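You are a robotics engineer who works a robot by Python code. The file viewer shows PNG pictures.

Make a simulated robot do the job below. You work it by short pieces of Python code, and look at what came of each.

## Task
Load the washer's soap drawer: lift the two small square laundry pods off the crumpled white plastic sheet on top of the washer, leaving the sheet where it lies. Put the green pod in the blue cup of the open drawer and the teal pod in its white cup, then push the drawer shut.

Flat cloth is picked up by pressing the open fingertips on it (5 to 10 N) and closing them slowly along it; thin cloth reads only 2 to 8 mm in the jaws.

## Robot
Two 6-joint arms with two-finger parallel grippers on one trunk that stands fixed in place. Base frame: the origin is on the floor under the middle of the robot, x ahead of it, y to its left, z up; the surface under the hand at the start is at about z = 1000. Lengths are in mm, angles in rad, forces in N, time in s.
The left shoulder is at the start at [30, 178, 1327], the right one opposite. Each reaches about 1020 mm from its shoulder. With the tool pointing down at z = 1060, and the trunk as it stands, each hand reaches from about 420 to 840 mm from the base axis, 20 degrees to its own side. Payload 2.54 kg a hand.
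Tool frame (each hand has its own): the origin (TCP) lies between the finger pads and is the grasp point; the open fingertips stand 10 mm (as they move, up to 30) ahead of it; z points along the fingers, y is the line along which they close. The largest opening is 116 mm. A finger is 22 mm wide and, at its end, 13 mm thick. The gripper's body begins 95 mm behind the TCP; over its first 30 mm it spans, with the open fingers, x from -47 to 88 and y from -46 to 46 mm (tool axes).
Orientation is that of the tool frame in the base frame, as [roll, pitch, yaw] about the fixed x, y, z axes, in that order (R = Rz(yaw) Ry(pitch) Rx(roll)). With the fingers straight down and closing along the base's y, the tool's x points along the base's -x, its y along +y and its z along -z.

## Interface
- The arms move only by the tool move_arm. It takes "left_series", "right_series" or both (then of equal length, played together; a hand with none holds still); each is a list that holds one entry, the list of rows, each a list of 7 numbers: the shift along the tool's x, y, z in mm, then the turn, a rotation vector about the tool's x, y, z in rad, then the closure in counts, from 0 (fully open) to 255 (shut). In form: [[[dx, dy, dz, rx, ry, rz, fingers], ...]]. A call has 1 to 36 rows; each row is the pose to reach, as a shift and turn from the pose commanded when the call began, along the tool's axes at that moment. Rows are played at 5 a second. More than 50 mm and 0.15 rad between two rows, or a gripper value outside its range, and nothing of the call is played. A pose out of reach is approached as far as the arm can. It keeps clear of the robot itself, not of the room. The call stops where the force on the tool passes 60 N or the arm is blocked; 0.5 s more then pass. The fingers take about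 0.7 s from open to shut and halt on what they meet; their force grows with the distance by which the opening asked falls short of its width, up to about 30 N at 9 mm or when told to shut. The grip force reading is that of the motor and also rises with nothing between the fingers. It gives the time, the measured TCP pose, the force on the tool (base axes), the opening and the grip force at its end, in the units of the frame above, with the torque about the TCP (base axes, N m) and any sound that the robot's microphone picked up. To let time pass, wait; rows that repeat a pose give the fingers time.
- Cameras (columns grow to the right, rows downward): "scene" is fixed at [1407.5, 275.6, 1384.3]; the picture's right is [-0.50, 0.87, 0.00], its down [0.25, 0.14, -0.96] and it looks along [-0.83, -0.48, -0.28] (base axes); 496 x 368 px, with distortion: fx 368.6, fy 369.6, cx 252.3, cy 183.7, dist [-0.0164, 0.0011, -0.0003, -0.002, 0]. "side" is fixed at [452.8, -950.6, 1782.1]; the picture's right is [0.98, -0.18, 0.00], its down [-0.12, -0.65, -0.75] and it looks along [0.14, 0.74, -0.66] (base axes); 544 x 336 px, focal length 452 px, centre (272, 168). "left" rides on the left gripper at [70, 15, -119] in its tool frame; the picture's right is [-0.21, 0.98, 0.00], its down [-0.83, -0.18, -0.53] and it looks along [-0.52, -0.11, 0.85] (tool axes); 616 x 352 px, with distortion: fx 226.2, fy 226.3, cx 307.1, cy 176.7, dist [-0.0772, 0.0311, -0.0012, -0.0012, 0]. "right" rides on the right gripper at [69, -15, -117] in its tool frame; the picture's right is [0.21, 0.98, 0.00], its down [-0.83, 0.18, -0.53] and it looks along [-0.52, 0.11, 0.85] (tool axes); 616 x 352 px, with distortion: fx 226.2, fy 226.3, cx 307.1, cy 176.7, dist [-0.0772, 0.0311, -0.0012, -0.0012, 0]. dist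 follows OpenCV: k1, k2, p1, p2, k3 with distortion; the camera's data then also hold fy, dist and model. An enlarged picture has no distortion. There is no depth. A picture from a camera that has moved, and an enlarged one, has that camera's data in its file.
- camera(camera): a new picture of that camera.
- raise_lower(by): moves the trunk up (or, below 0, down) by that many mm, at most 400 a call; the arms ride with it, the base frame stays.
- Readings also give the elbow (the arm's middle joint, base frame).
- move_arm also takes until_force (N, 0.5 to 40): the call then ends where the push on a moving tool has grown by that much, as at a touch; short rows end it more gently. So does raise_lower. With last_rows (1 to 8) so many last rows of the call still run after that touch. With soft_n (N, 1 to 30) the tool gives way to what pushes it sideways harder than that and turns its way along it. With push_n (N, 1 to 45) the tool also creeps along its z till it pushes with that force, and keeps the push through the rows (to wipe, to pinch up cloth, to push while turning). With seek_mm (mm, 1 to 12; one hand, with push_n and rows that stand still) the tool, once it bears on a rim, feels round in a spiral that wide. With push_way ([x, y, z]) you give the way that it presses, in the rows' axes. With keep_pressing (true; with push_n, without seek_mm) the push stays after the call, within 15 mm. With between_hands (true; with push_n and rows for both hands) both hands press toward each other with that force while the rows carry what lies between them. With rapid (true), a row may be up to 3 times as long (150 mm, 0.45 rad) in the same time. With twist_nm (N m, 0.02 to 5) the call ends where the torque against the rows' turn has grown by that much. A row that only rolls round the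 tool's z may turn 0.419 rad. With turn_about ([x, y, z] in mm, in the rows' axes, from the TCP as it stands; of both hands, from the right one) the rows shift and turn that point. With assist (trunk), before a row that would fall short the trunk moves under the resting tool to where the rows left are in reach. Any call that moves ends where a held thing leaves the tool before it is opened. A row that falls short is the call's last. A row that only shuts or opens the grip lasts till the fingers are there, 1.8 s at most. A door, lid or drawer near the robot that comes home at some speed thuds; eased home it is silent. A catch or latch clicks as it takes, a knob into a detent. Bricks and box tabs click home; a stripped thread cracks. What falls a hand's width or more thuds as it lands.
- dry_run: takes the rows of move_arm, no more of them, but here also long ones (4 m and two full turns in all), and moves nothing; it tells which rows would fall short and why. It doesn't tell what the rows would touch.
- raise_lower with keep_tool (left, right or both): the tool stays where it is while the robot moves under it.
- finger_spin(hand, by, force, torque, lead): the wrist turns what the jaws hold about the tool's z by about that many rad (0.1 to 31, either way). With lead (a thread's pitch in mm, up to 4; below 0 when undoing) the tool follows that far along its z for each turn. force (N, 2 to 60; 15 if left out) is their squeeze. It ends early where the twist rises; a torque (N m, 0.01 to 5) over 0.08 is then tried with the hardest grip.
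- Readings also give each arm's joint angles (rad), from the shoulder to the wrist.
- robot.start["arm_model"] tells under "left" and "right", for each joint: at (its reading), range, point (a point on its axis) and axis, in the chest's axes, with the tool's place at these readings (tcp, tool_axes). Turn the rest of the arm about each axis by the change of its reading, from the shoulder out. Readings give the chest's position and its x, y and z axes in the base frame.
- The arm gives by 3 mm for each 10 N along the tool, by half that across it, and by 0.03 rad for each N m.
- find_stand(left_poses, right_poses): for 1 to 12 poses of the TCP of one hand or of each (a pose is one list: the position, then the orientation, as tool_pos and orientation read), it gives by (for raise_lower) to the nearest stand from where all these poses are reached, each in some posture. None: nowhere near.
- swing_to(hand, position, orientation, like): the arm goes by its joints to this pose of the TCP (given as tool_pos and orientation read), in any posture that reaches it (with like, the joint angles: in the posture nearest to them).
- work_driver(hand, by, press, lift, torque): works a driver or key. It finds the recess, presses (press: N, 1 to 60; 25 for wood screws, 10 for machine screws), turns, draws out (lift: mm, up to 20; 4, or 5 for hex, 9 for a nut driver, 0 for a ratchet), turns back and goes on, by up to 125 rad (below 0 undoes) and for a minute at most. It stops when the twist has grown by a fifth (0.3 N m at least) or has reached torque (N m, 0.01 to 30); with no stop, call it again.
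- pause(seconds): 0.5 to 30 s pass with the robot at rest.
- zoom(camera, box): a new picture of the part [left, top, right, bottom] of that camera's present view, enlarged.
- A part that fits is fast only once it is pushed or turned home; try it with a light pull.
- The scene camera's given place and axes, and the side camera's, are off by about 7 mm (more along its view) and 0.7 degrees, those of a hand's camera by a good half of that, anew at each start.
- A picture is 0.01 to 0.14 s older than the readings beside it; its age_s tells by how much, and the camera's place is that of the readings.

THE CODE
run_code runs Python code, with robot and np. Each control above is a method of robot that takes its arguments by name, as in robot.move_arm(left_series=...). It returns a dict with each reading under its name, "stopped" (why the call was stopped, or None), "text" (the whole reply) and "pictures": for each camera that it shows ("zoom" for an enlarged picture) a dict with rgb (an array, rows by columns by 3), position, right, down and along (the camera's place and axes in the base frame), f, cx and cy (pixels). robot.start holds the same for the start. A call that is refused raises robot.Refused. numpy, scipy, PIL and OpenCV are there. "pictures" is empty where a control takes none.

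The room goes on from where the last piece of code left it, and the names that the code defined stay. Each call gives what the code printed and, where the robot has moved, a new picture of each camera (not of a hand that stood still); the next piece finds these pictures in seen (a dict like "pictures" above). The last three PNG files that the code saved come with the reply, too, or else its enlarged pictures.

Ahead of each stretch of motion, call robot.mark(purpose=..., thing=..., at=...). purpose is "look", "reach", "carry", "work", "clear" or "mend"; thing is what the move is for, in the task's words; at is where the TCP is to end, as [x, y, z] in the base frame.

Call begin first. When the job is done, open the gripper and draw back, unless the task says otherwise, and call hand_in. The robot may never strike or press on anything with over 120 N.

Request:
begin()

```text
The code runs in /workdir/runs/start0.
t: 0.0
left_tool_pos: [433.0, 170.7, 1318.3]
left_orientation: [-3.141, 0.002, -3.141]
left_ft_force: [-0.4, -0.1, -0.1]
left_torque: [0.02, -0.01, 0.05]
left_width: 116.3
left_finger_force: 0.0
left_joint angles: [-0.016, -0.014, 0.0, 1.934, 0.0, 1.569, 0.016]
left_elbow: [24.3, 179.6, 1683.2]
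right_tool_pos: [279.2, -455.5, 1327.6]
right_orientation: [-3.141, 0.001, 3.14]
right_ft_force: [0.2, -0.3, 0.0]
right_torque: [0.02, -0.01, -0.02]
right_width: 116.1
right_finger_force: 0.1
right_joint angles: [0.845, -0.108, 0.0, 1.897, 0.0, 1.569, -0.845]
right_elbow: [4.1, -147.9, 1680.5]
trunk travel left (down, up): [-375.0, 165.0]
chest position: [2.1, -1.4, 1326.8]
chest axes: [[1.0, 0.0, -0.0016], [0.0, 1.0, 0.0005], [0.0016, -0.0005, 1.0]]
at 0 s; pictures: scene, right, left, side
```

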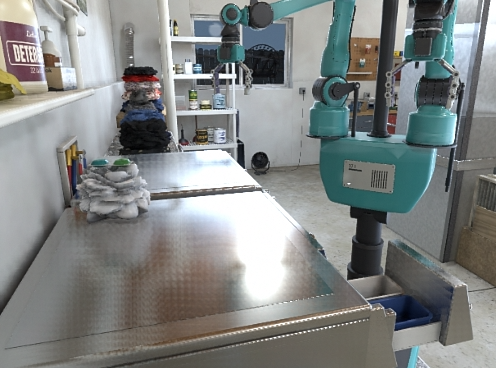

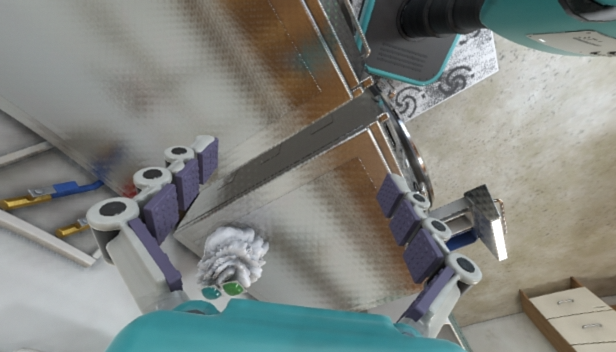

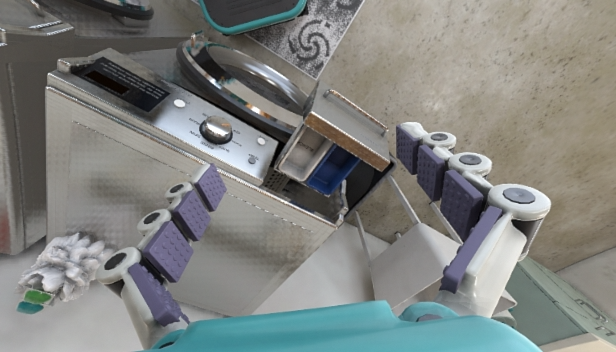

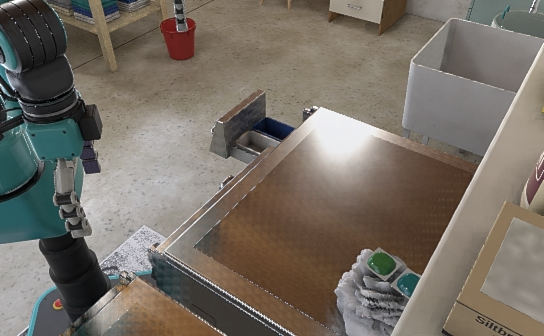

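```python
import numpy as np, cv2
from PIL import Image
print(robot.start.keys())
for k,v in robot.start['pictures'].items():
    print(k,{a:(np.round(b,4).tolist() if a!='rgb' and not isinstance(b,str) else (b.shape if a=='rgb' else b)) for a,b in v.items()})
print(robot.start['arm_model'])
Z={}
Z['sc_pod']=robot.zoom(camera='scene',box=[60,140,170,230])['pictures']['zoom']
Z['si_pod']=robot.zoom(camera='side',box=[325,235,445,335])['pictures']['zoom']
Z['l_dr']=robot.zoom(camera='left',box=[250,80,410,240])['pictures']['zoom']
for k,v in Z.items():
    print(k,{a:(np.round(b,4).tolist() if a!='rgb' and not isinstance(b,str) else (b.shape if a=='rgb' else b)) for a,b in v.items()})
```

```text
dict_keys(['stopped', 'text', 't', 'left_tool_pos', 'left_orientation', 'left_ft_force', 'left_torque', 'left_width', 'left_finger_force', 'left_joint angles', 'left_elbow', 'right_tool_pos', 'right_orientation', 'right_ft_force', 'right_torque', 'right_width', 'right_finger_force', 'right_joint angles', 'right_elbow', 'trunk travel left (down, up)', 'chest position', 'chest axes', 'pictures', 'arm_model'])
scene {'position': [1407.5, 275.6, 1384.3], 'right': [-0.4982, 0.8671, 0.0], 'down': [0.2461, 0.1414, -0.9589], 'along': [-0.8314, -0.4777, -0.2838], 'f': 368.6, 'cx': 252.3, 'cy': 183.7, 'fy': 369.6, 'dist': [-0.0164, 0.0011, -0.0003, -0.002, 0.0], 'model': 'radial', 'age_s': 0.024, 'rgb': (368, 496, 3)}
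right {'position': [210.2, -472.3, 1445.3], 'right': [-0.2146, 0.9767, -0.0017], 'down': [0.8252, 0.1822, 0.5346], 'along': [0.5225, 0.1133, -0.8451], 'f': 226.2, 'cx': 307.1, 'cy': 176.7, 'fy': 226.3, 'dist': [-0.0772, 0.0311, -0.0012, -0.0012, 0.0], 'model': 'radial', 'age_s': 0.021, 'rgb': (352, 616, 3)}
left {'position': [362.3, 186.9, 1438.2], 'right': [0.2152, 0.9766, -0.0003], 'down': [0.8269, -0.1821, 0.532], 'along': [0.5195, -0.1147, -0.8468], 'f': 226.2, 'cx': 307.1, 'cy': 176.7, 'fy': 226.3, 'dist': [-0.0772, 0.0311, -0.0012, -0.0012, 0.0], 'model': 'radial', 'age_s': 0.045, 'rgb': (352, 616, 3)}
side {'position': [452.8, -950.6, 1782.1], 'right': [0.9827, -0.185, 0.0], 'down': [-0.1226, -0.6513, -0.7489], 'along': [0.1386, 0.7359, -0.6627], 'f': 451.9, 'cx': 272.0, 'cy': 168.0, 'age_s': 0.044, 'rgb': (336, 544, 3)}
{'left': {'at': [-0.01536, -0.01414, 0.0, 1.93382, -0.00017, 1.56975, 0.01536], 'range': [[-2.25147, 2.25147], [-0.90757, 1.46608], [0.0, 0.0], [0.48869, 2.9147], [-2.86234, 2.86234], [-2.00713, 2.00713], [-3.00197, 3.00197]], 'point': [[28.2, 178.7, -162.8], [27.9, 178.8, 1.0], [26.2, 178.9, 107.0], [22.4, 179.1, 354.5], [327.6, 174.4, 239.1], [427.6, 172.8, 239.3], [427.8, 172.8, 174.3]], 'axis': [[-0.0016, 0.0005, 1.0], [0.0, 0.0, 0.0], [0.0, 0.0, 0.0], [0.0, 0.0, 0.0], [-0.9999, 0.0153, -0.0016], [0.0153, 0.9999, -0.0003], [-0.0025, 0.0003, 1.0]], 'slides': [False, False, False, False, False, False, False], 'tcp': [428.3, 172.8, -5.7], 'tool_axes': [[-1.0, -0.0001, -0.0025], [-0.0001, 1.0, -0.0003], [0.0025, -0.0003, -1.0]]}, 'right': {'at': [0.84387, -0.10838, 0.0, 1.89682, 0.00052, 1.56923, -0.84387], 'range': [[-2.25147, 2.25147], [-0.90757, 1.46608], [0.0, 0.0], [0.48869, 2.9147], [-2.86234, 2.86234], [-2.00713, 2.00713], [-3.00197, 3.00197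]], 'point': [[28.2, -177.5, -162.6], [27.9, -177.4, 1.1], [20.1, -168.8, 106.6], [1.9, -148.6, 352.6], [207.6, -379.8, 248.5], [274.0, -454.5, 248.7], [274.2, -454.6, 183.7]], 'axis': [[0.0016, -0.0005, -1.0], [0.0, 0.0, 0.0], [0.0, 0.0, 0.0], [0.0, 0.0, 0.0], [0.6646, -0.7472, 0.0014], [0.7472, 0.6646, 0.0014], [0.003, -0.0013, -1.0]], 'slides': [False, False, False, False, False, False, False], 'tcp': [274.8, -454.8, 3.7], 'tool_axes': [[-1.0, -0.0001, -0.003], [-0.0001, 1.0, -0.0013], [0.003, -0.0013, -1.0]]}}
sc_pod {'position': [1407.5, 275.6, 1384.3], 'right': [-0.4982, 0.8671, 0.0], 'down': [0.2461, 0.1414, -0.9589], 'along': [-0.8314, -0.4777, -0.2838], 'f': 1510.8, 'cx': 811.2, 'cy': 178.7, 'age_s': 0.024, 'rgb': (369, 496, 3)}
si_pod {'position': [452.8, -950.6, 1782.1], 'right': [0.9827, -0.185, 0.0], 'down': [-0.1226, -0.6513, -0.7489], 'along': [0.1386, 0.7359, -0.6627], 'f': 1518.5, 'cx': -107.7, 'cy': -225.1, 'age_s': 0.044, 'rgb': (336, 544, 3)}
l_dr {'position': [362.3, 186.9, 1438.2], 'right': [0.2152, 0.9766, -0.0003], 'down': [0.8269, -0.1821, 0.532], 'along': [0.5195, -0.1147, -0.8468], 'f': 486.8, 'cx': 256.4, 'cy': 213.4, 'age_s': 0.045, 'rgb': (353, 616, 3)}
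at 0 s; pictures: 002_zoom.png, 003_zoom.png, 004_zoom.png
```

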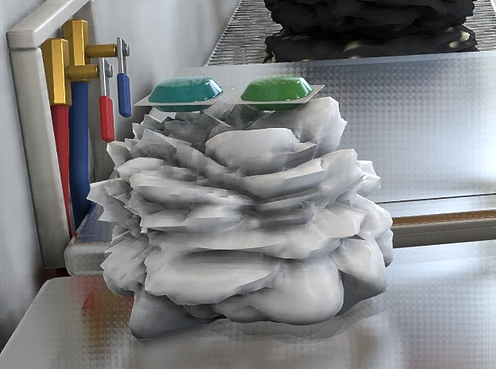

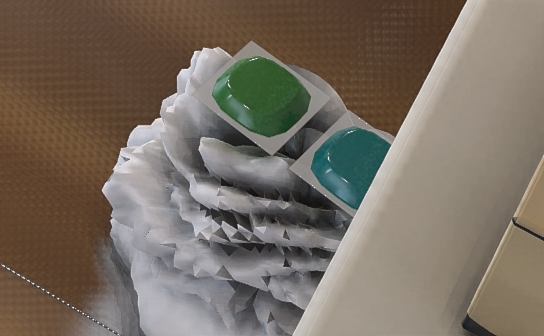

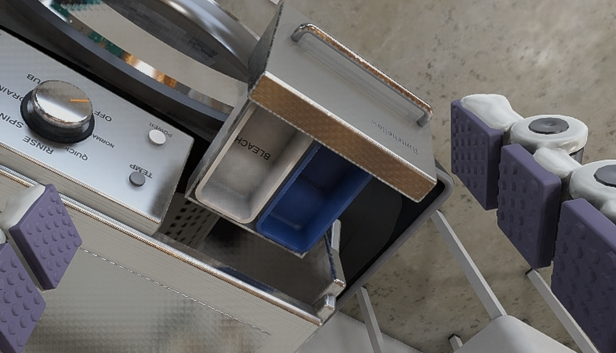

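```python
def zoom(cam,box,name=None,scale=1):
    p=robot.zoom(camera=cam,box=box)['pictures']['zoom']
    if name: Z[name]=p
    return p
zoom('right',[185,255,275,310],'r_pod')
zoom('left',[0,265,80,325],'l_pod')
zoom('scene',[75,148,145,178],'sc_pod2')
for k in ['r_pod','l_pod','sc_pod2']:
    v=Z[k]
    print(k,{a:(np.round(b,4).tolist() if a!='rgb' and not isinstance(b,str) else (b.shape if a=='rgb' else b)) for a,b in v.items()})
```

```text
r_pod {'position': [210.2, -472.3, 1445.3], 'right': [-0.2146, 0.9767, -0.0017], 'down': [0.8252, 0.1822, 0.5346], 'along': [0.5225, 0.1133, -0.8451], 'f': 1339.1, 'cx': 779.3, 'cy': -469.0, 'age_s': 0.021, 'rgb': (353, 616, 3)}
l_pod {'position': [362.3, 186.9, 1438.2], 'right': [0.2152, 0.9766, -0.0003], 'down': [0.8269, -0.1821, 0.532], 'along': [0.5195, -0.1147, -0.8468], 'f': 1237.5, 'cx': 1773.7, 'cy': -497.6, 'age_s': 0.045, 'rgb': (353, 616, 3)}
sc_pod2 {'position': [1407.5, 275.6, 1384.3], 'right': [-0.4982, 0.8671, 0.0], 'down': [0.2461, 0.1414, -0.9589], 'along': [-0.8314, -0.4777, -0.2838], 'f': 2603.8, 'cx': 1253.8, 'cy': 330.3, 'age_s': 0.024, 'rgb': (369, 496, 3)}
at 0 s; pictures: 005_zoom.png, 006_zoom.png, 007_zoom.png
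```

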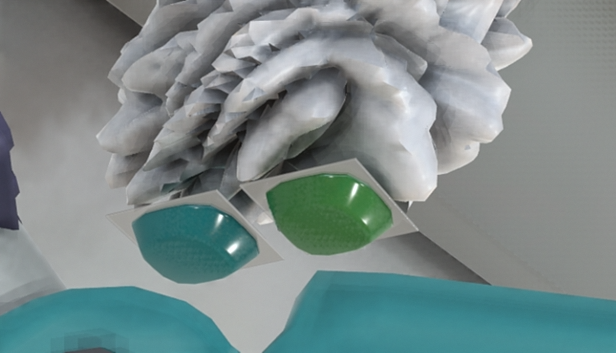

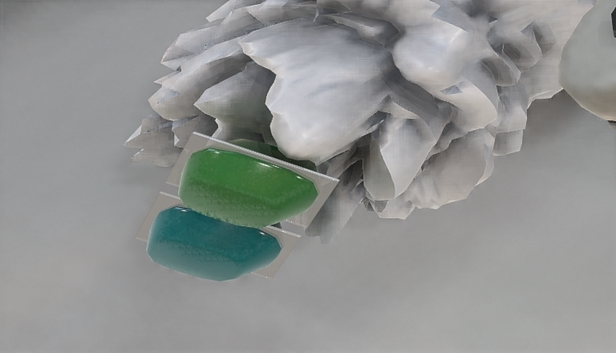

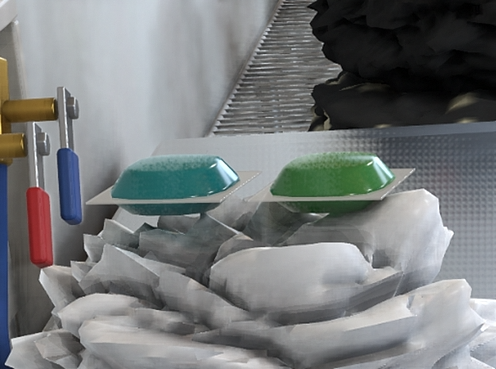

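```python
zoom('scene',[340,225,490,365],'sc_dr')
zoom('side',[200,80,330,180],'si_dr')
zoom('right',[415,170,525,275],'r_dr')
```

```text
at 0 s; pictures: 008_zoom.png, 009_zoom.png, 010_zoom.png
```

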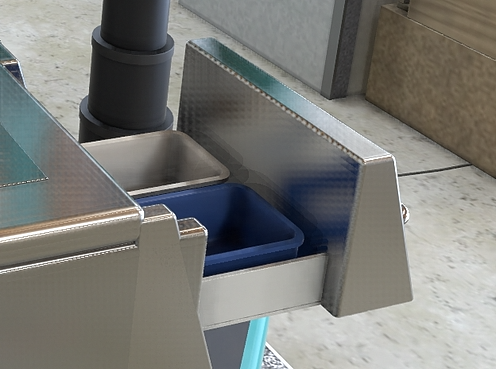

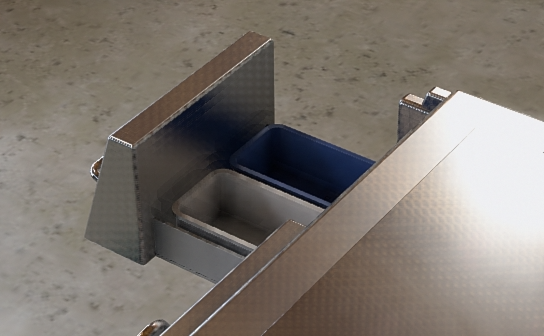

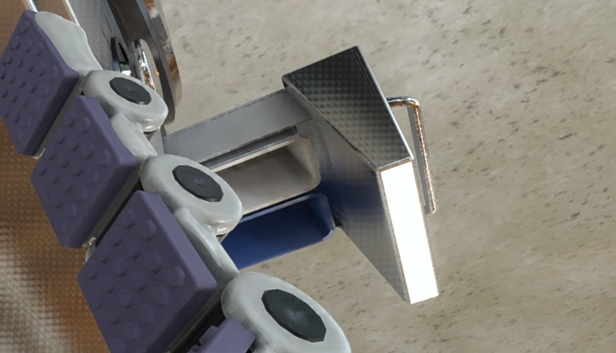

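```python
def ray(p,uv):
    u,v=uv
    f=p['f'];fy=p.get('fy',f)
    if 'dist' in p and p['dist'] is not None:
        K=np.array([[f,0,p['cx']],[0,fy,p['cy']],[0,0,1.]])
        x,y=cv2.undistortPoints(np.array([[[u,v]]],float),K,np.array(p['dist'],float))[0,0]
    else:
        x=(u-p['cx'])/f;y=(v-p['cy'])/fy
    d=np.array(p['along'])+x*np.array(p['right'])+y*np.array(p['down'])
    return np.array(p['position'],float),d/np.linalg.norm(d)
def proj(p,X):
    X=np.array(X,float)-np.array(p['position'])
    c=np.array([X@np.array(p['right']),X@np.array(p['down']),X@np.array(p['along'])])
    f=p['f'];fy=p.get('fy',f)
    if 'dist' in p and p['dist'] is not None:
        K=np.array([[f,0,p['cx']],[0,fy,p['cy']],[0,0,1.]])
        return cv2.projectPoints(c[None],np.zeros(3),np.zeros(3),K,np.array(p['dist'],float))[0][0,0]
    return np.array([p['cx']+f*c[0]/c[2],p['cy']+fy*c[1]/c[2]])
def tri(obs,pr=True,name=''):
    A=np.zeros((3,3));b=np.zeros(3);R=[]
    for p,uv in obs:
        if isinstance(p,str):p=Z[p]
        o,d=ray(p,uv);M=np.eye(3)-np.outer(d,d);A+=M;b+=M@o;R.append((o,M))
    X=np.linalg.solve(A,b)
    if pr:print(name,np.round(X,1),'res',[round(float(np.linalg.norm(M@(X-o))),1) for o,M in R])
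    return X
def onz(p,uv,z):
    if isinstance(p,str):p=Z[p]
    o,d=ray(p,uv);return o+d*(z-o[2])/d[2]
g=tri([('si_pod',(261,90)),('r_pod',(330,218)),('l_pod',(247,190)),('sc_pod2',(335,172))],name='green')
t=tri([('si_pod',(357,160)),('r_pod',(195,247)),('l_pod',(213,245)),('sc_pod2',(176,174))],name='teal')
for nm,pts in [('si_pod',[(251,41),(330,97),(272,155),(194,93),(290,167),(350,112)]),('r_pod',[(241,186),(356,158),(417,230),(107,214),(217,190),(282,259)]),('l_pod',[(194,132),(339,180),(301,236),(166,183),(137,238),(272,278)])]:
    print(nm,[np.round(onz(nm,q,g[2]-8),0).tolist() for q in pts])
# drawer front
a=tri([('sc_dr',(188,43)),('si_dr',(135,146)),('l_dr',(249,97)),('r_dr',(380,170))],name='front top inner -')
b=tri([('sc_dr',(363,161)),('si_dr',(272,40)),('l_dr',(417,204)),('r_dr',(410,304))],name='front top inner +')
c=tri([('sc_dr',(212,38)),('si_dr',(110,136)),('l_dr',(265,72)),('r_dr',(411,161))],name='front top outer -')
d=tri([('sc_dr',(393,156)),('si_dr',(252,31)),('l_dr',(436,181)),('r_dr',(438,295))],name='front top outer +')
e=tri([('sc_dr',(142,212)),('si_dr',(458,91)),('l_dr',(322,325))],name='washer top corner')
```

```text
green [ 722.6 -530.9 1158. ] res [4.2, 2.3, 1.8, 3.9]
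teal [ 754.4 -580.3 1158.1] res [6.3, 2.8, 2.1, 5.3]
si_pod [[731.0, -490.0, 1150.0], [757.0, -532.0, 1150.0], [716.0, -559.0, 1150.0], [690.0, -517.0, 1150.0], [722.0, -567.0, 1150.0], [764.0, -542.0, 1150.0]]
r_pod [[723.0, -569.0, 1150.0], [696.0, -527.0, 1150.0], [738.0, -501.0, 1150.0], [753.0, -619.0, 1150.0], [728.0, -578.0, 1150.0], [770.0, -552.0, 1150.0]]
l_pod [[695.0, -541.0, 1150.0], [738.0, -512.0, 1150.0], [771.0, -565.0, 1150.0], [724.0, -585.0, 1150.0], [757.0, -636.0, 1150.0], [799.0, -607.0, 1150.0]]
front top inner - [517.8 148.5 987.5] res [6.5, 4.6, 7.9, 13.1]
front top inner + [670.8 299.3 988. ] res [8.2, 6.3, 5.6, 14.7]
front top outer - [499.  167.  988.6] res [6.7, 5.0, 9.2, 16.3]
front top outer + [652.  319.5 986.8] res [8.0, 4.9, 9.8, 16.5]
washer top corner [816.8 175.5 993.3] res [3.3, 1.8, 4.0]
at 0 s; pictures: none, as the robot has not moved
```

```python
S0=robot.start['pictures']
for k in ['scene','side']:
    im=Image.fromarray(S0[k]['rgb']);im=im.resize((im.width*3,im.height*3),Image.LANCZOS);im.save(f'{k}_big.png')
im=Image.fromarray(S0['right']['rgb']);im=im.resize((im.width*2,im.height*2),Image.LANCZOS);im.save('right_big.png')
```

```text
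at 0 s; pictures: scene_big.png, side_big.png, right_big.png
```

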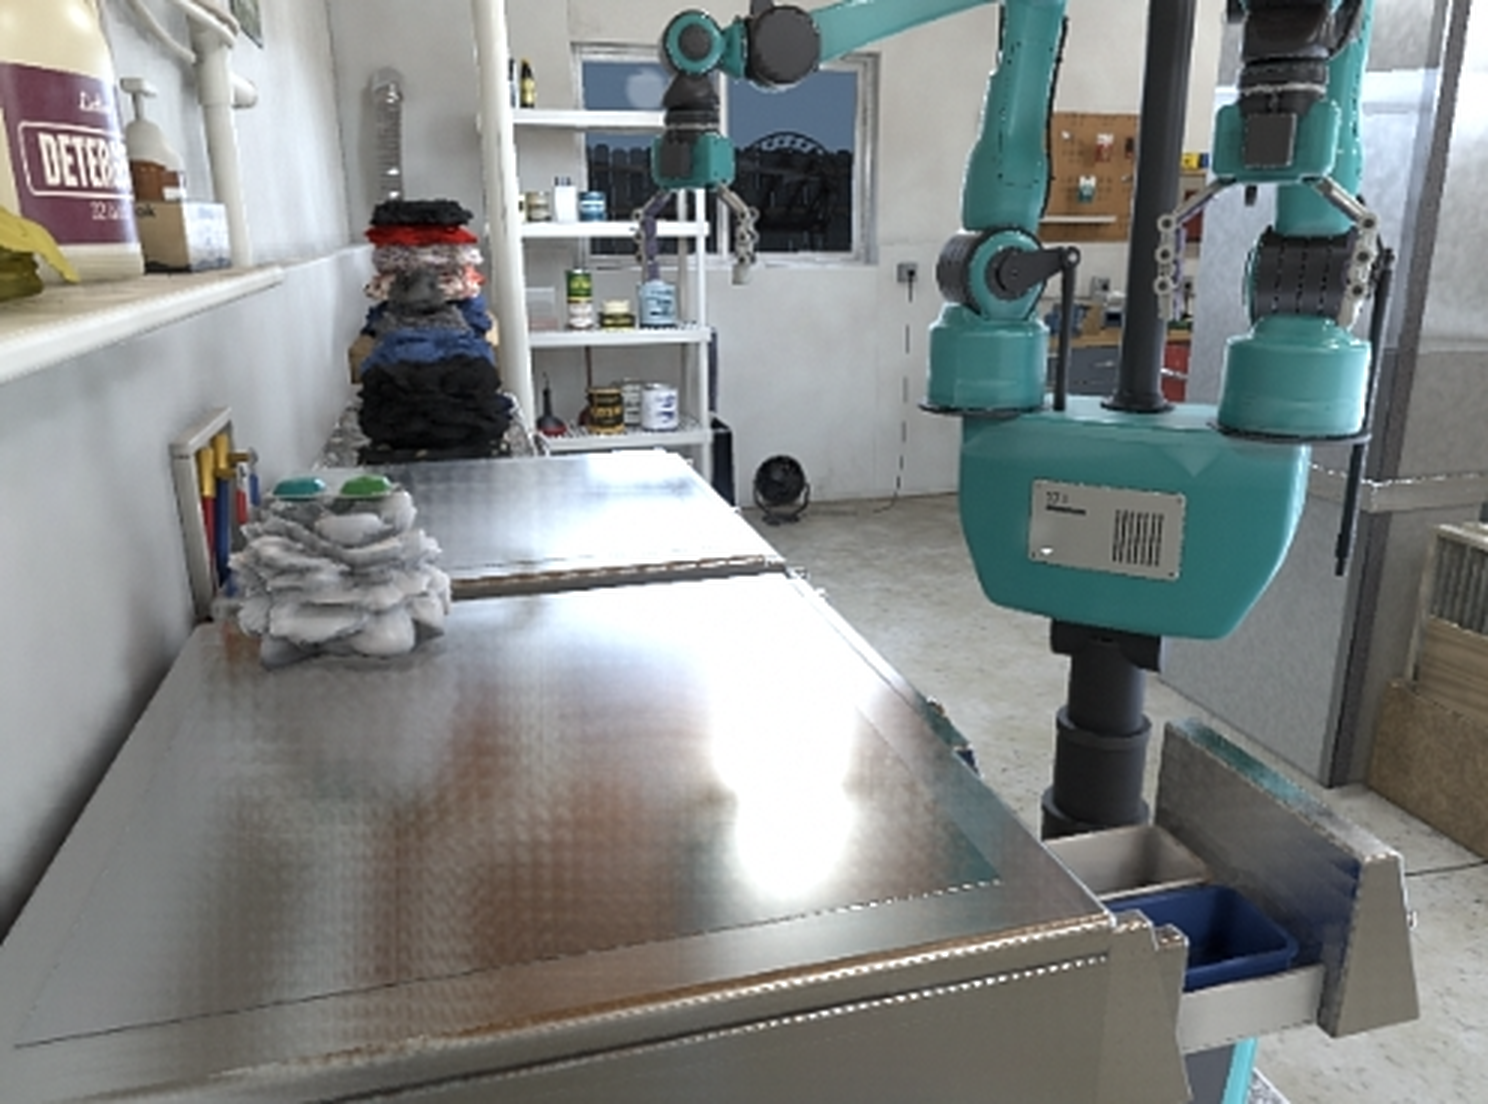

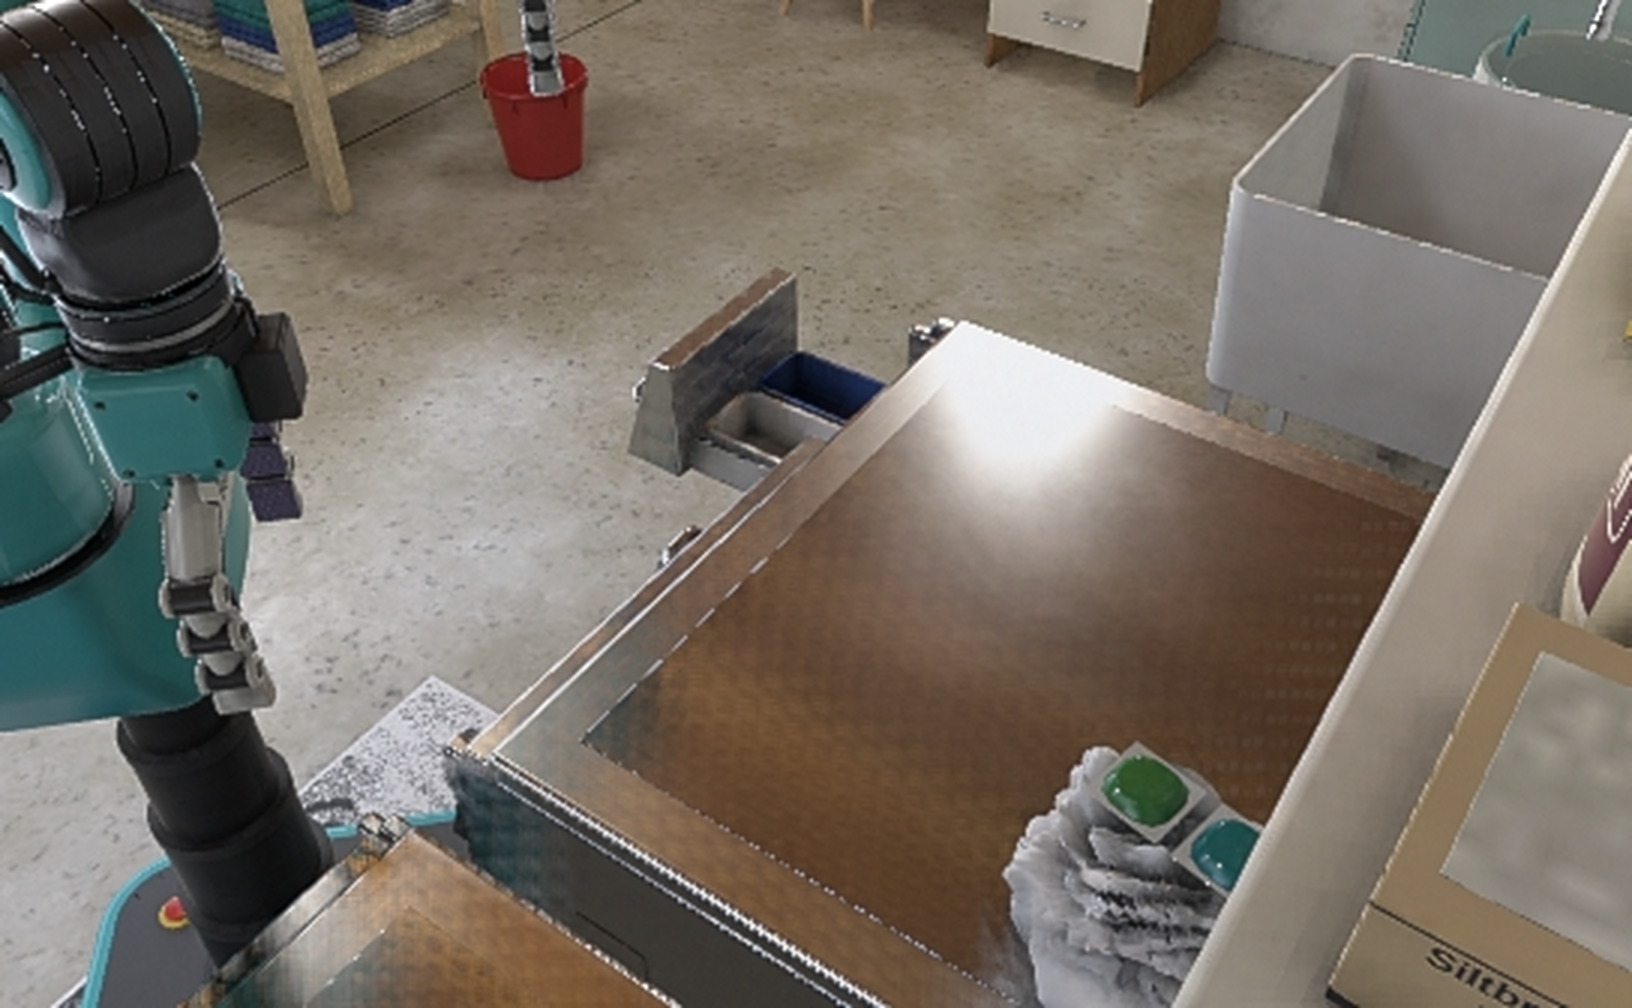

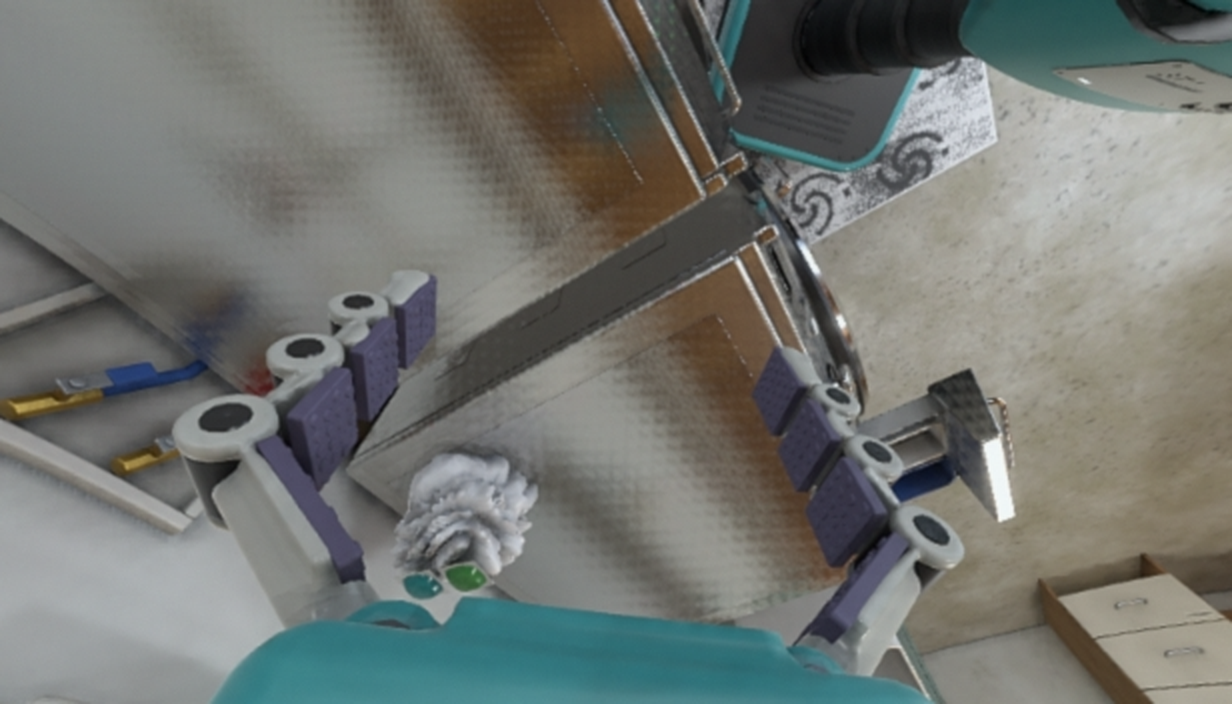

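```python
def plane(p,a,b):
    o,d1=ray(p,a);_,d2=ray(p,b);n=np.cross(d1,d2);n/=np.linalg.norm(n);return n,n@o
n2,c2=plane(S0['side'],(1632/3,115/3),(1172/3,1008/3))
for a,b in [((283,268),(0,345)),((283,282),(0,385))]:
    n1,c1=plane(S0['scene'],np.array(a)/3,np.array(b)/3)
    dd=np.cross(n1,n2);dd/=np.linalg.norm(dd)
    X=np.linalg.solve(np.array([n1,n2,dd]),[c1,c2,dd@t])
    print('shelf',X.round(0),dd.round(3), (X-t).round(0))
def big(p,name,s=2,grid=50):
    im=cv2.resize(p['rgb'],None,fx=s,fy=s,interpolation=cv2.INTER_CUBIC).copy()
    if grid:
        H,W=p['rgb'].shape[:2]
        for x in range(0,W,grid):
            for y in range(0,H,grid):
                X,Y=int((x+.5)*s),int((y+.5)*s)
                cv2.drawMarker(im,(X,Y),(255,255,0),cv2.MARKER_CROSS,6,1)
                if y==0: cv2.putText(im,str(x),(X+2,12),0,0.4,(255,0,0),1)
                if x==0: cv2.putText(im,str(y),(2,Y-2),0,0.4,(255,0,0),1)
    Image.fromarray(im).save(name)
big(zoom('left',[262,120,372,210],'l_cup'),'a.png')
big(zoom('side',[205,85,325,165],'si_cup'),'b.png')
big(zoom('scene',[340,235,480,350],'sc_cup'),'c.png')
```

```text
shelf [ 766. -593. 1342.] [-0.706 -0.708 -0.001] [ 12. -12. 184.]
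shelf [ 766. -592. 1329.] [-0.706 -0.708 -0.   ] [ 11. -12. 171.]
at 0 s; pictures: a.png, b.png, c.png
```

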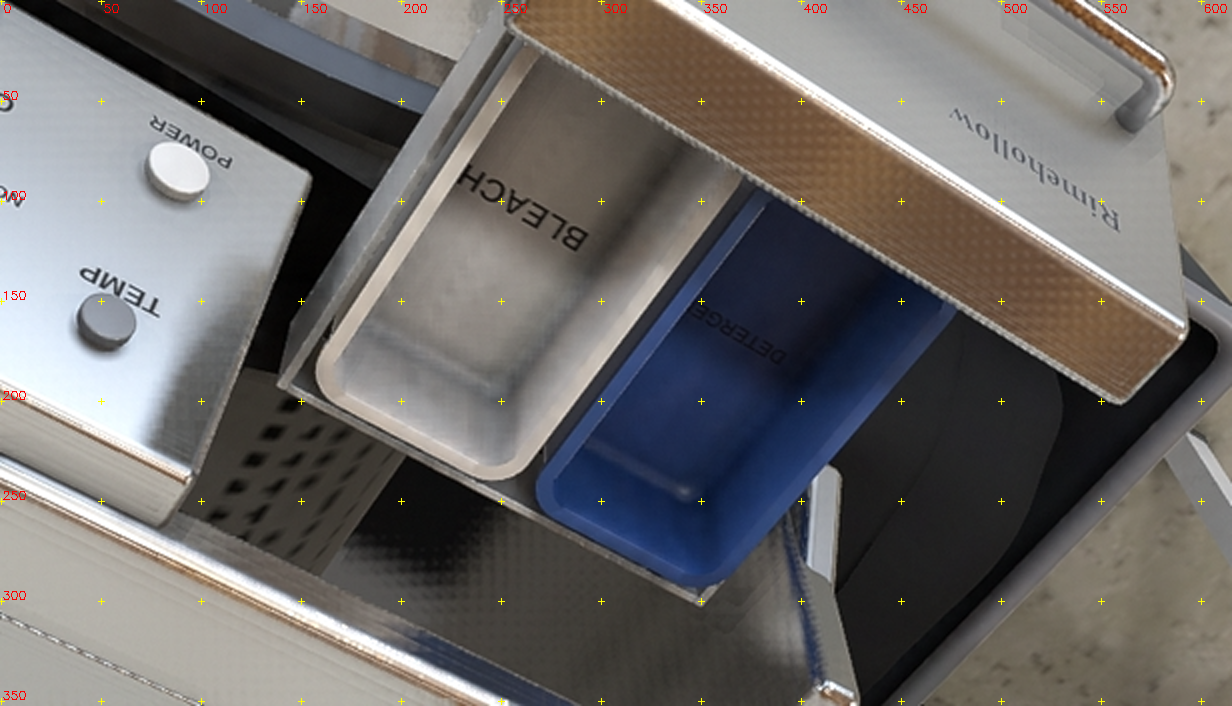

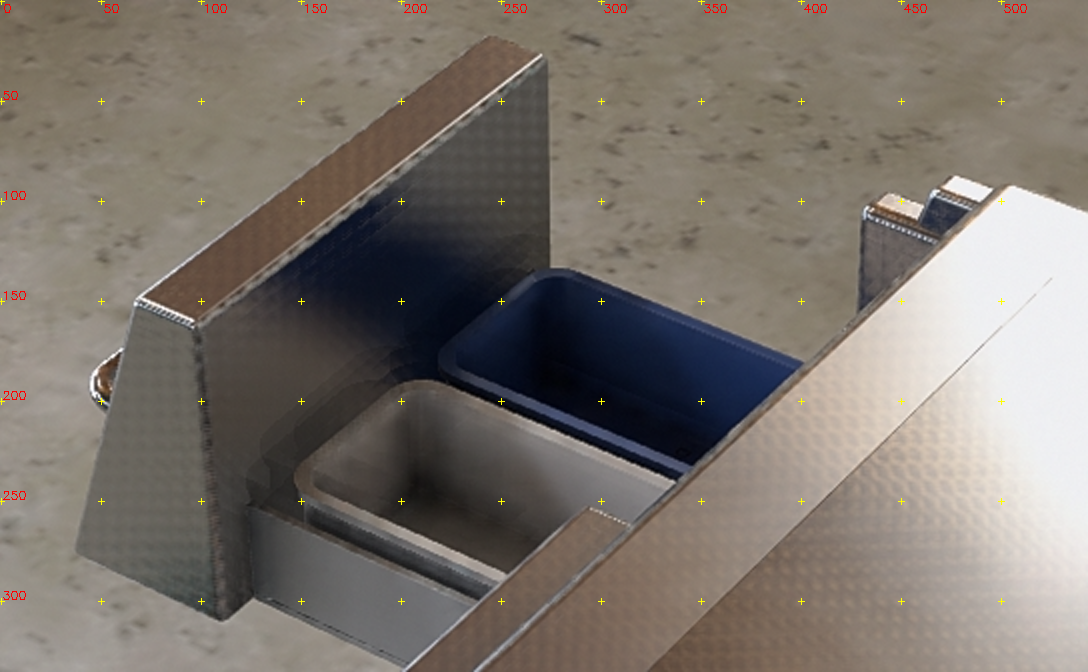

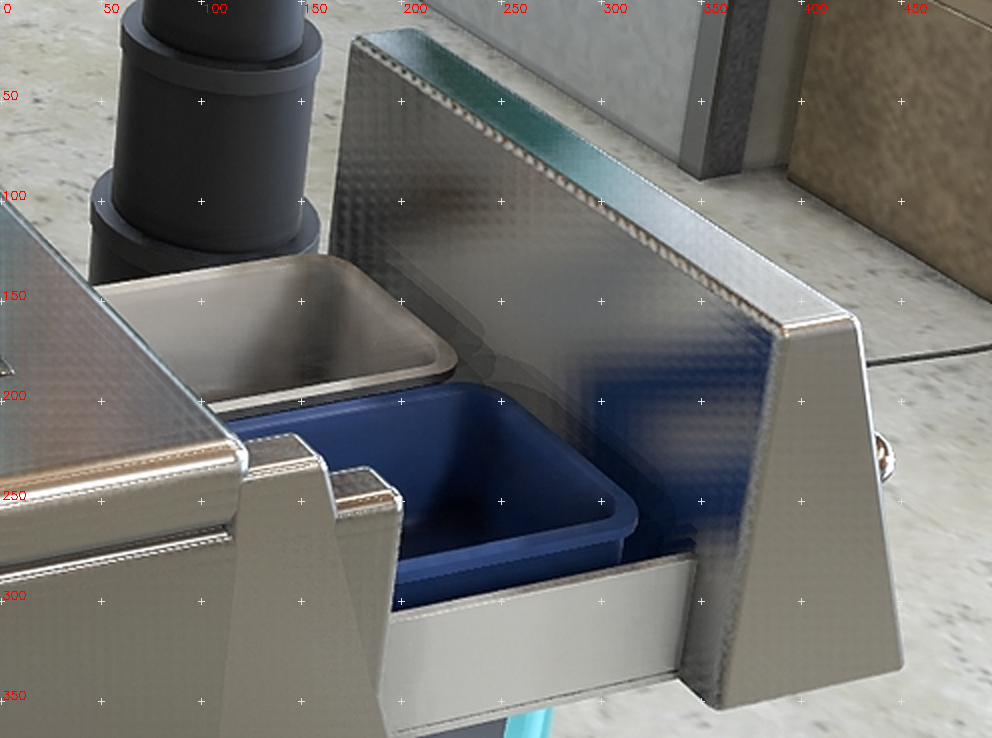

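```python
from scipy.optimize import least_squares
from scipy.spatial.transform import Rotation as Rot
for k in S0: Z[k]=S0[k]
def camof(n): 
    return {'sc':'scene','si':'side','l':'left','r':'right'}.get(n.split('_')[0],n)
h=lambda a,b:((a-0.5)/2,(b-0.5)/2)
th=lambda a,b:((a-1)/3,(b-1)/3)
F={
'A':[('l_cup',h(505,22)),('si_cup',h(200,325)),('sc_cup',h(352,40)),('r_dr',(380,170))],
'B':[('l_cup',h(1117,406)),('si_cup',h(546,56)),('sc_cup',h(779,326)),('r_dr',(410,304))],
'C':[('l_dr',(265,72)),('si_cup',h(136,299)),('sc_cup',h(412,28)),('r_dr',(411,161))],
'D':[('l_cup',h(1188,333)),('si_cup',h(491,35)),('sc_cup',h(858,315)),('r_dr',(438,295))],
'E':[('si_cup',h(75,553)),('r_dr',(358,45))],
'F':[('si_cup',h(222,622)),('r_dr',(282,77))],
'Wc':[('si_cup',h(1007,184)),('sc_cup',h(238,440)),('l_dr',(322,325))],
'Ri+':[('si_cup',h(1052,278)),('scene',th(1000,881))],
'Ri-':[('side',th(582,741)),('right',h(718,316)),('left',(73,121))],
'g1':[('si_pod',(251,41)),('r_pod',(417,230)),('l_pod',(194,132))],
'g_n':[('si_pod',(194,93)),('r_pod',(356,158)),('l_pod',(339,180)),('sc_pod2',(415,169))],
'g3':[('si_pod',(272,155)),('r_pod',(241,186)),('l_pod',(301,236))],
'g4':[('si_pod',(330,97)),('l_pod',(166,183)),('sc_pod2',(260,201))],
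't_n':[('si_pod',(290,167)),('r_pod',(217,190)),('sc_pod2',(261,171))],
't3':[('r_pod',(107,214)),('l_pod',(272,278))],
't4':[('l_pod',(137,238)),('sc_pod2',(86,204))],
't1':[('si_pod',(350,112)),('r_pod',(282,259)),('sc_pod2',(220,202))],
}
F['g1'].append(('sc_pod2',(380,199)))
cams=['scene','side','left','right']
def corr(p,x):
    q=dict(p);R=Rot.from_rotvec(x[3:]).as_matrix()
    q['position']=np.array(p['position'])+x[:3]
    for k in ['right','down','along']:q[k]=R@np.array(p[k])
    return q
names=list(F)
X0=np.array([tri(F[n],pr=False) for n in names])
def res(v,show=False):
    C={c:v[6*i:6*i+6] for i,c in enumerate(cams)};X=v[24:].reshape(-1,3);r=[]
    for n,x in zip(names,X):
        rr=[]
        for pn,uv in F[n]:
            o,d=ray(corr(Z[pn],C[camof(pn)]),uv);e=(x-o)-d*(d@(x-o));r+=list(e/1.0);rr.append(round(float(np.linalg.norm(e)),1))
        if show:print(n,x.round(1),rr)
    for c in cams:
        s=1 if c in('scene','side') else .55
        r+=list(C[c][:3]/(5*s))+list(C[c][3:]/(0.008*s))
    return np.array(r)
sol=least_squares(res,np.r_[np.zeros(24),X0.ravel()],loss='soft_l1',x_scale=np.r_[np.tile([1,1,1,.001,.001,.001],4),np.ones(X0.size)])
res(sol.x,True)
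CC={c:sol.x[6*i:6*i+6] for i,c in enumerate(cams)}
for c in cams:print(c,CC[c][:3].round(1),np.degrees(CC[c][3:]).round(2))
PX=dict(zip(names,sol.x[24:].reshape(-1,3)))
```

```text
A [519.8 149.  989.1] [0.9, 1.1, 0.6, 1.2]
B [671.5 299.3 991. ] [1.2, 0.2, 0.4, 1.0]
C [501.  168.1 989.9] [1.0, 0.9, 0.3, 2.2]
D [653.1 319.9 989.9] [0.3, 0.3, 0.9, 0.6]
E [468.7 198.  853.1] [0.4, 0.4]
F [519.6 144.7 855.7] [0.1, 0.1]
Wc [820.8 172.6 997.9] [0.7, 0.6, 0.3]
Ri+ [ 820.2  106.5 1000.1] [1.0, 1.0]
Ri- [ 406.8 -305.7 1000.5] [0.7, 1.3, 0.9]
g1 [ 733.5 -493.8 1154.7] [0.7, 1.0, 45.0, 0.7]
g_n [ 695.9 -517.3 1152.1] [0.8, 2.3, 48.0, 3.8]
g3 [ 724.4 -559.8 1152.2] [3.9, 1.4, 47.6]
g4 [ 754.4 -536.3 1154.3] [5.8, 39.3, 1.1]
t_n [ 725.2 -569.7 1155. ] [0.1, 0.6, 0.6]
t3 [ 817.3 -626.8 1128.6] [8.3, 5.8]
t4 [ 763.1 -628.4 1143.9] [0.2, 0.2]
t1 [ 766.9 -544.  1154.7] [0.6, 0.5, 0.4]
scene [-6.1 -2.1 -3.1] [-0.56 -0.16 -0.03]
side [ 4.2  1.9 -0.6] [-0.1  -0.15  0.01]
left [12.6 -1.6 -1. ] [ 0.51  0.07 -0.17]
right [-5.8  1.7  2.7] [ 0.11 -0.27  0.67]
at 0 s; pictures: none, as the robot has not moved
```

```python
F.update({
'g1':[('si_pod',(251,41)),('r_pod',(417,230)),('l_pod',(339,180)),('sc_pod2',(380,199))],
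'g_n':[('si_pod',(194,93)),('r_pod',(356,158)),('l_pod',(194,132)),('sc_pod2',(415,169))],
'g3':[('si_pod',(272,155)),('r_pod',(241,186)),('l_pod',(166,183))],
'g4':[('si_pod',(330,97)),('l_pod',(301,236)),('sc_pod2',(260,201))],
't3':[('r_pod',(107,214)),('l_pod',(137,238))],
't4':[('l_pod',(272,278)),('sc_pod2',(86,204))]})
X0=np.array([tri(F[n],pr=False) for n in names])
sol=least_squares(res,np.r_[np.zeros(24),X0.ravel()],loss='soft_l1',x_scale=np.r_[np.tile([1,1,1,.001,.001,.001],4),np.ones(X0.size)])
res(sol.x,True)
CC={c:sol.x[6*i:6*i+6] for i,c in enumerate(cams)}
for c in cams:print(c,CC[c][:3].round(1),np.degrees(CC[c][3:]).round(2))
PX=dict(zip(names,sol.x[24:].reshape(-1,3)))
def cz(n):return corr(Z[n],CC[camof(n)])
# washer frame: U along the front (to the robot's left-ahead), V outwards
U=(PX['B']-PX['A']+PX['D']-PX['C']);U[2]=0;U/=np.linalg.norm(U);V=np.array([-U[1],U[0],0]);print(U,V,np.degrees(np.arctan2(U[1],U[0])))
W=lambda X:np.array([X@U,X@V,X[2]]).round(1)
for n in names:print(n,W(PX[n]))
# cup rims: far corner of white cup, seen from side and scene
for z in [895,900,905,910,915,920]:
    print(z,'si',[W(onz(cz('si_cup'),h(*q),z))[:2].tolist() for q in [(400,545),(530,415),(340,425),(550,418),(700,322),(490,305)]],
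    'sc',[W(onz(cz('sc_cup'),h(*q),z))[:2].tolist() for q in [(200,268),(300,390),(400,305),(350,392),(500,558),(570,445)]])
    print('   l',[W(onz(cz('l_cup'),h(*q),z))[:2].tolist() for q in [(420,205),(640,320),(400,443),(650,325),(850,430),(610,560)]])
```

```text
A [517.3 150.3 987.8] [1.0, 1.3, 0.7, 1.1]
B [669.4 301.2 989.7] [1.2, 0.2, 0.5, 1.1]
C [498.4 169.4 988.7] [1.1, 0.8, 0.3, 2.3]
D [650.9 321.9 988.6] [0.3, 0.4, 1.2, 0.8]
E [466.  200.2 850.9] [0.2, 0.2]
F [517.3 146.9 853.2] [0.2, 0.2]
Wc [819.9 174.2 996.4] [0.6, 0.4, 0.3]
Ri+ [819.3 108.  998.4] [1.3, 1.3]
Ri- [ 404.5 -305.9  999.2] [0.8, 1.5, 1.1]
g1 [ 735.3 -493.1 1151.4] [0.7, 0.4, 0.4, 0.5]
g_n [ 693.8 -519.5 1151.5] [0.7, 0.7, 0.3, 0.4]
g3 [ 720.2 -561.  1151.6] [0.4, 0.2, 0.2]
g4 [ 761.1 -532.9 1152.2] [1.2, 2.9, 2.3]
t_n [ 725.9 -570.  1151.8] [0.5, 0.5, 0.6]
t3 [ 753.1 -611.8 1150.8] [0.2, 0.2]
t4 [ 794.5 -585.7 1150.9] [0.4, 0.4]
t1 [ 767.8 -544.1 1151.5] [0.1, 0.3, 0.3]
scene [-4.1 -1.3 -3.9] [-0.32 -0.06  0.02]
side [ 3.7 -1.1  1.7] [-0.11 -0.1   0.08]
left [ 8.2  0.2 -1.7] [ 0.44 -0.11 -0.12]
right [-6.8  0.5  2.6] [ 0.19 -0.09  0.73]
[0.70836709 0.70584422 0.        ] [-0.70584422  0.70836709  0.        ] 44.89778784370941
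A [ 472.5 -258.7  987.8]
B [ 686.8 -259.1  989.7]
C [ 472.7 -231.8  988.7]
D [ 688.3 -231.4  988.6]
E [ 471.4 -187.1  850.9]
F [ 470.1 -261.   853.2]
Wc [ 703.7 -455.3  996.4]
Ri+ [ 656.6 -501.8  998.4]
Ri- [  70.6 -502.2  999.2]
g1 [ 172.9 -868.3 1151.4]
g_n [ 124.8 -857.7 1151.5]
g3 [ 114.2 -905.8 1151.6]
g4 [ 163.  -914.7 1152.2]
t_n [ 111.9 -916.1 1151.8]
t3 [ 101.7 -964.9 1150.8]
t4 [ 149.4 -975.7 1150.9]
t1 [ 159.8 -927.4 1151.5]
895 si [[504.7, -320.8], [596.4, -314.6], [549.8, -258.3], [599.2, -322.0], [684.3, -334.9], [646.2, -259.7]] sc [[470.6, -315.7], [554.5, -326.3], [515.0, -256.6], [560.4, -309.7], [653.9, -318.9], [608.4, -255.6]]
   l [[496.9, -354.6], [583.8, -351.2], [538.5, -439.6], [587.8, -350.9], [673.6, -347.7], [632.3, -442.4]]
900 si [[499.9, -324.6], [591.1, -318.4], [544.7, -262.4], [593.9, -325.8], [678.5, -338.7], [640.6, -263.8]] sc [[478.0, -320.7], [561.0, -331.2], [522.0, -262.2], [566.8, -314.8], [659.4, -323.8], [614.4, -261.2]]
   l [[495.9, -352.5], [582.0, -349.1], [537.2, -436.7], [586.1, -348.9], [671.0, -345.7], [630.1, -439.5]]
905 si [[495.1, -328.4], [585.8, -322.2], [539.7, -266.6], [588.6, -329.6], [672.7, -342.4], [635.0, -268.0]] sc [[485.3, -325.6], [567.5, -336.0], [528.9, -267.7], [573.3, -319.8], [664.9, -328.8], [620.3, -266.7]]
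   l [[495.0, -350.4], [580.3, -347.0], [535.9, -433.8], [584.3, -346.8], [668.5, -343.6], [627.9, -436.6]]
910 si [[490.3, -332.2], [580.4, -326.1], [534.6, -270.8], [583.2, -333.4], [666.9, -346.1], [629.4, -272.1]] sc [[492.7, -330.6], [574.1, -340.8], [535.8, -273.3], [579.8, -324.8], [670.4, -333.7], [626.3, -272.3]]
   l [[494.0, -348.3], [578.5, -345.0], [534.6, -431.0], [582.5, -344.8], [665.9, -341.6], [625.7, -433.7]]
915 si [[485.5, -336.0], [575.1, -329.9], [529.6, -274.9], [577.9, -337.2], [661.0, -349.8], [623.8, -276.3]] sc [[500.1, -335.5], [580.6, -345.7], [542.7, -278.8], [586.2, -329.8], [675.9, -338.6], [632.3, -277.9]]
   l [[493.1, -346.3], [576.8, -342.9], [533.2, -428.1], [580.7, -342.7], [663.3, -339.6], [623.5, -430.8]]
920 si [[480.7, -339.8], [569.8, -333.8], [524.5, -279.1], [572.6, -341.0], [655.2, -353.5], [618.2, -280.4]] sc [[507.5, -340.5], [587.1, -350.5], [549.7, -284.4], [592.7, -334.8], [681.4, -343.5], [638.2, -283.4]]
   l [[492.1, -344.2], [575.0, -340.9], [531.9, -425.2], [578.9, -340.7], [660.7, -337.6], [621.3, -427.9]]
at 0 s; pictures: none, as the robot has not moved
```

```python
from scipy.spatial.transform import Slerp
n2,c2=plane(cz('side'),th(1632,115),th(1172,1008))
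for a,b in [((283,268),(0,345)),((283,282),(0,385))]:
    n1,c1=plane(cz('scene'),th(*a),th(*b))
    dd=np.cross(n1,n2);dd/=np.linalg.norm(dd)
    X=np.linalg.solve(np.array([n1,n2,dd]),[c1,c2,dd@t]);print('shelf',W(X))
B=lambda u,v,z:u*U+v*V+np.array([0,0,z])
def Rtool(az,tilt):
    a=np.radians(az);t_=np.radians(tilt)
    z=np.array([np.sin(t_)*np.cos(a),np.sin(t_)*np.sin(a),-np.cos(t_)])
    y=np.array([-np.sin(a),np.cos(a),0]);return np.column_stack([np.cross(y,z),y,z])
def Rof(r,hand):return Rot.from_euler('xyz',r[hand+'_orientation']).as_matrix()
CMD={hd:[np.array(robot.start[hd+'_tool_pos']),Rof(robot.start,hd),0] for hd in('left','right')}
def rows_of(hand,poses):
    p0,R0,_=CMD[hand]
    return [[*map(float,R0.T@(p-p0)),*map(float,Rot.from_matrix(R0.T@R).as_rotvec()),float(g_)] for p,R,g_ in poses]
def ease(n):
    s=np.arange(1,n+1)/n;return s*s*(3-2*s)
def line(a,b,n,s=None):
    sl=Slerp([0,1],Rot.from_matrix([a[1],b[1]]))
    s=ease(n) if s is None else s
    return [[a[0]+(b[0]-a[0])*k,sl(min(k,1)).as_matrix(),round(a[2]+(b[2]-a[2])*k)] for k in s]
def check(hand,poses):
    pr=[CMD[hand]]+poses
    print(hand,len(poses),'max step',round(max(np.linalg.norm(a[0]-b[0]) for a,b in zip(pr,pr[1:])),1),round(max(Rot.from_matrix(a[1].T@b[1]).magnitude() for a,b in zip(pr,pr[1:])),3))
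def go(right=None,left=None,**kw):
    global last
    a={}
    if right:a['right_series']=[rows_of('right',right)]
    if left:a['left_series']=[rows_of('left',left)]
    last=robot.move_arm(**a,**kw)
    for hd,ps in(('right',right),('left',left)):
        if ps:
            if last['stopped'] is None: CMD[hd]=[ps[-1][0].copy(),ps[-1][1].copy(),ps[-1][2]]
            else: CMD[hd]=[np.array(last[hd+'_tool_pos']),Rof(last,hd),ps[-1][2]]
            print(hd,'err',(np.array(last[hd+'_tool_pos'])-ps[-1][0]).round(1),np.degrees(Rot.from_matrix(Rof(last,hd)@ps[-1][1].T).as_rotvec()).round(2))
    print(last['text']);return last
G=np.mean([PX[k] for k in['g1','g_n','g3','g4']],0);T=np.mean([PX[k] for k in['t1','t_n','t3','t4']],0);print(G,T)
Rg=Rtool(-57.5,28);Rt=Rtool(-58,30);Rc=Rtool(45,15);Rp=Rtool(-45.1,55)
pre_g=[G+[0,0,-5]-(26+65)*Rg[:,2],Rg,95]
wait_l=[B(580,-90,1030),Rp,255]
PR=line(CMD['right'],pre_g,16);PL=line(CMD['left'],wait_l,16)
check('right',PR);check('left',PL)
print(robot.dry_run(right_series=[rows_of('right',PR)],left_series=[rows_of('left',PL)])['text'])
seq=[pre_g,[G-31*Rg[:,2],Rg,95],pre_g,[B(620,-345,1080),Rc,95],[B(624,-345,870)-26*Rc[:,2],Rc,95],[B(620,-345,1080),Rc,95],[T-90*Rt[:,2],Rt,95],[T-31*Rt[:,2],Rt,95]]
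print(robot.dry_run(right_series=[rows_of('right',seq)],left_series=[rows_of('left',[wait_l]*len(seq))])['text'])
print(robot.dry_run(left_series=[rows_of('left',[wait_l,[B(580,-180,965),Rp,255],[B(580,-400,965),Rp,255]])])['text'])
```

```text
shelf [ 125.4 -964.  1341.9]
shelf [ 125.4 -963.1 1328.7]
[ 727.61706109 -526.61593257 1151.68944675] [ 760.33967332 -577.87662237 1151.2466926 ]
right 16 max step 40.9 0.103
left 16 max step 31.7 0.114
left hand would fall short: row 11, 12, 13, 14, 15, 16 (row 11: joint 3 at its end (1 is at the shoulder); short by 14.0 mm and 0.052 rad; the last pose is in reach with the trunk moved by -100.0 mm; with assist the robot looks for a place from which the rows are in reach)
left hand would fall short: row 1, 2, 3, 4, 5, 6, 7, 8 (row 1: joint 3 at its end (1 is at the shoulder); short by 95.0 mm and 0.349 rad; the last pose is in reach with the trunk moved by -100.0 mm; with assist the robot looks for a place from which the rows are in reach)
left hand would fall short: row 1, 2, 3 (row 1: joint 3 at its end (1 is at the shoulder); short by 95.0 mm and 0.349 rad; another posture of the arm reaches the last pose; with assist the robot looks for a place from which the rows are in reach)
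at 0 s; pictures: scene, side
```

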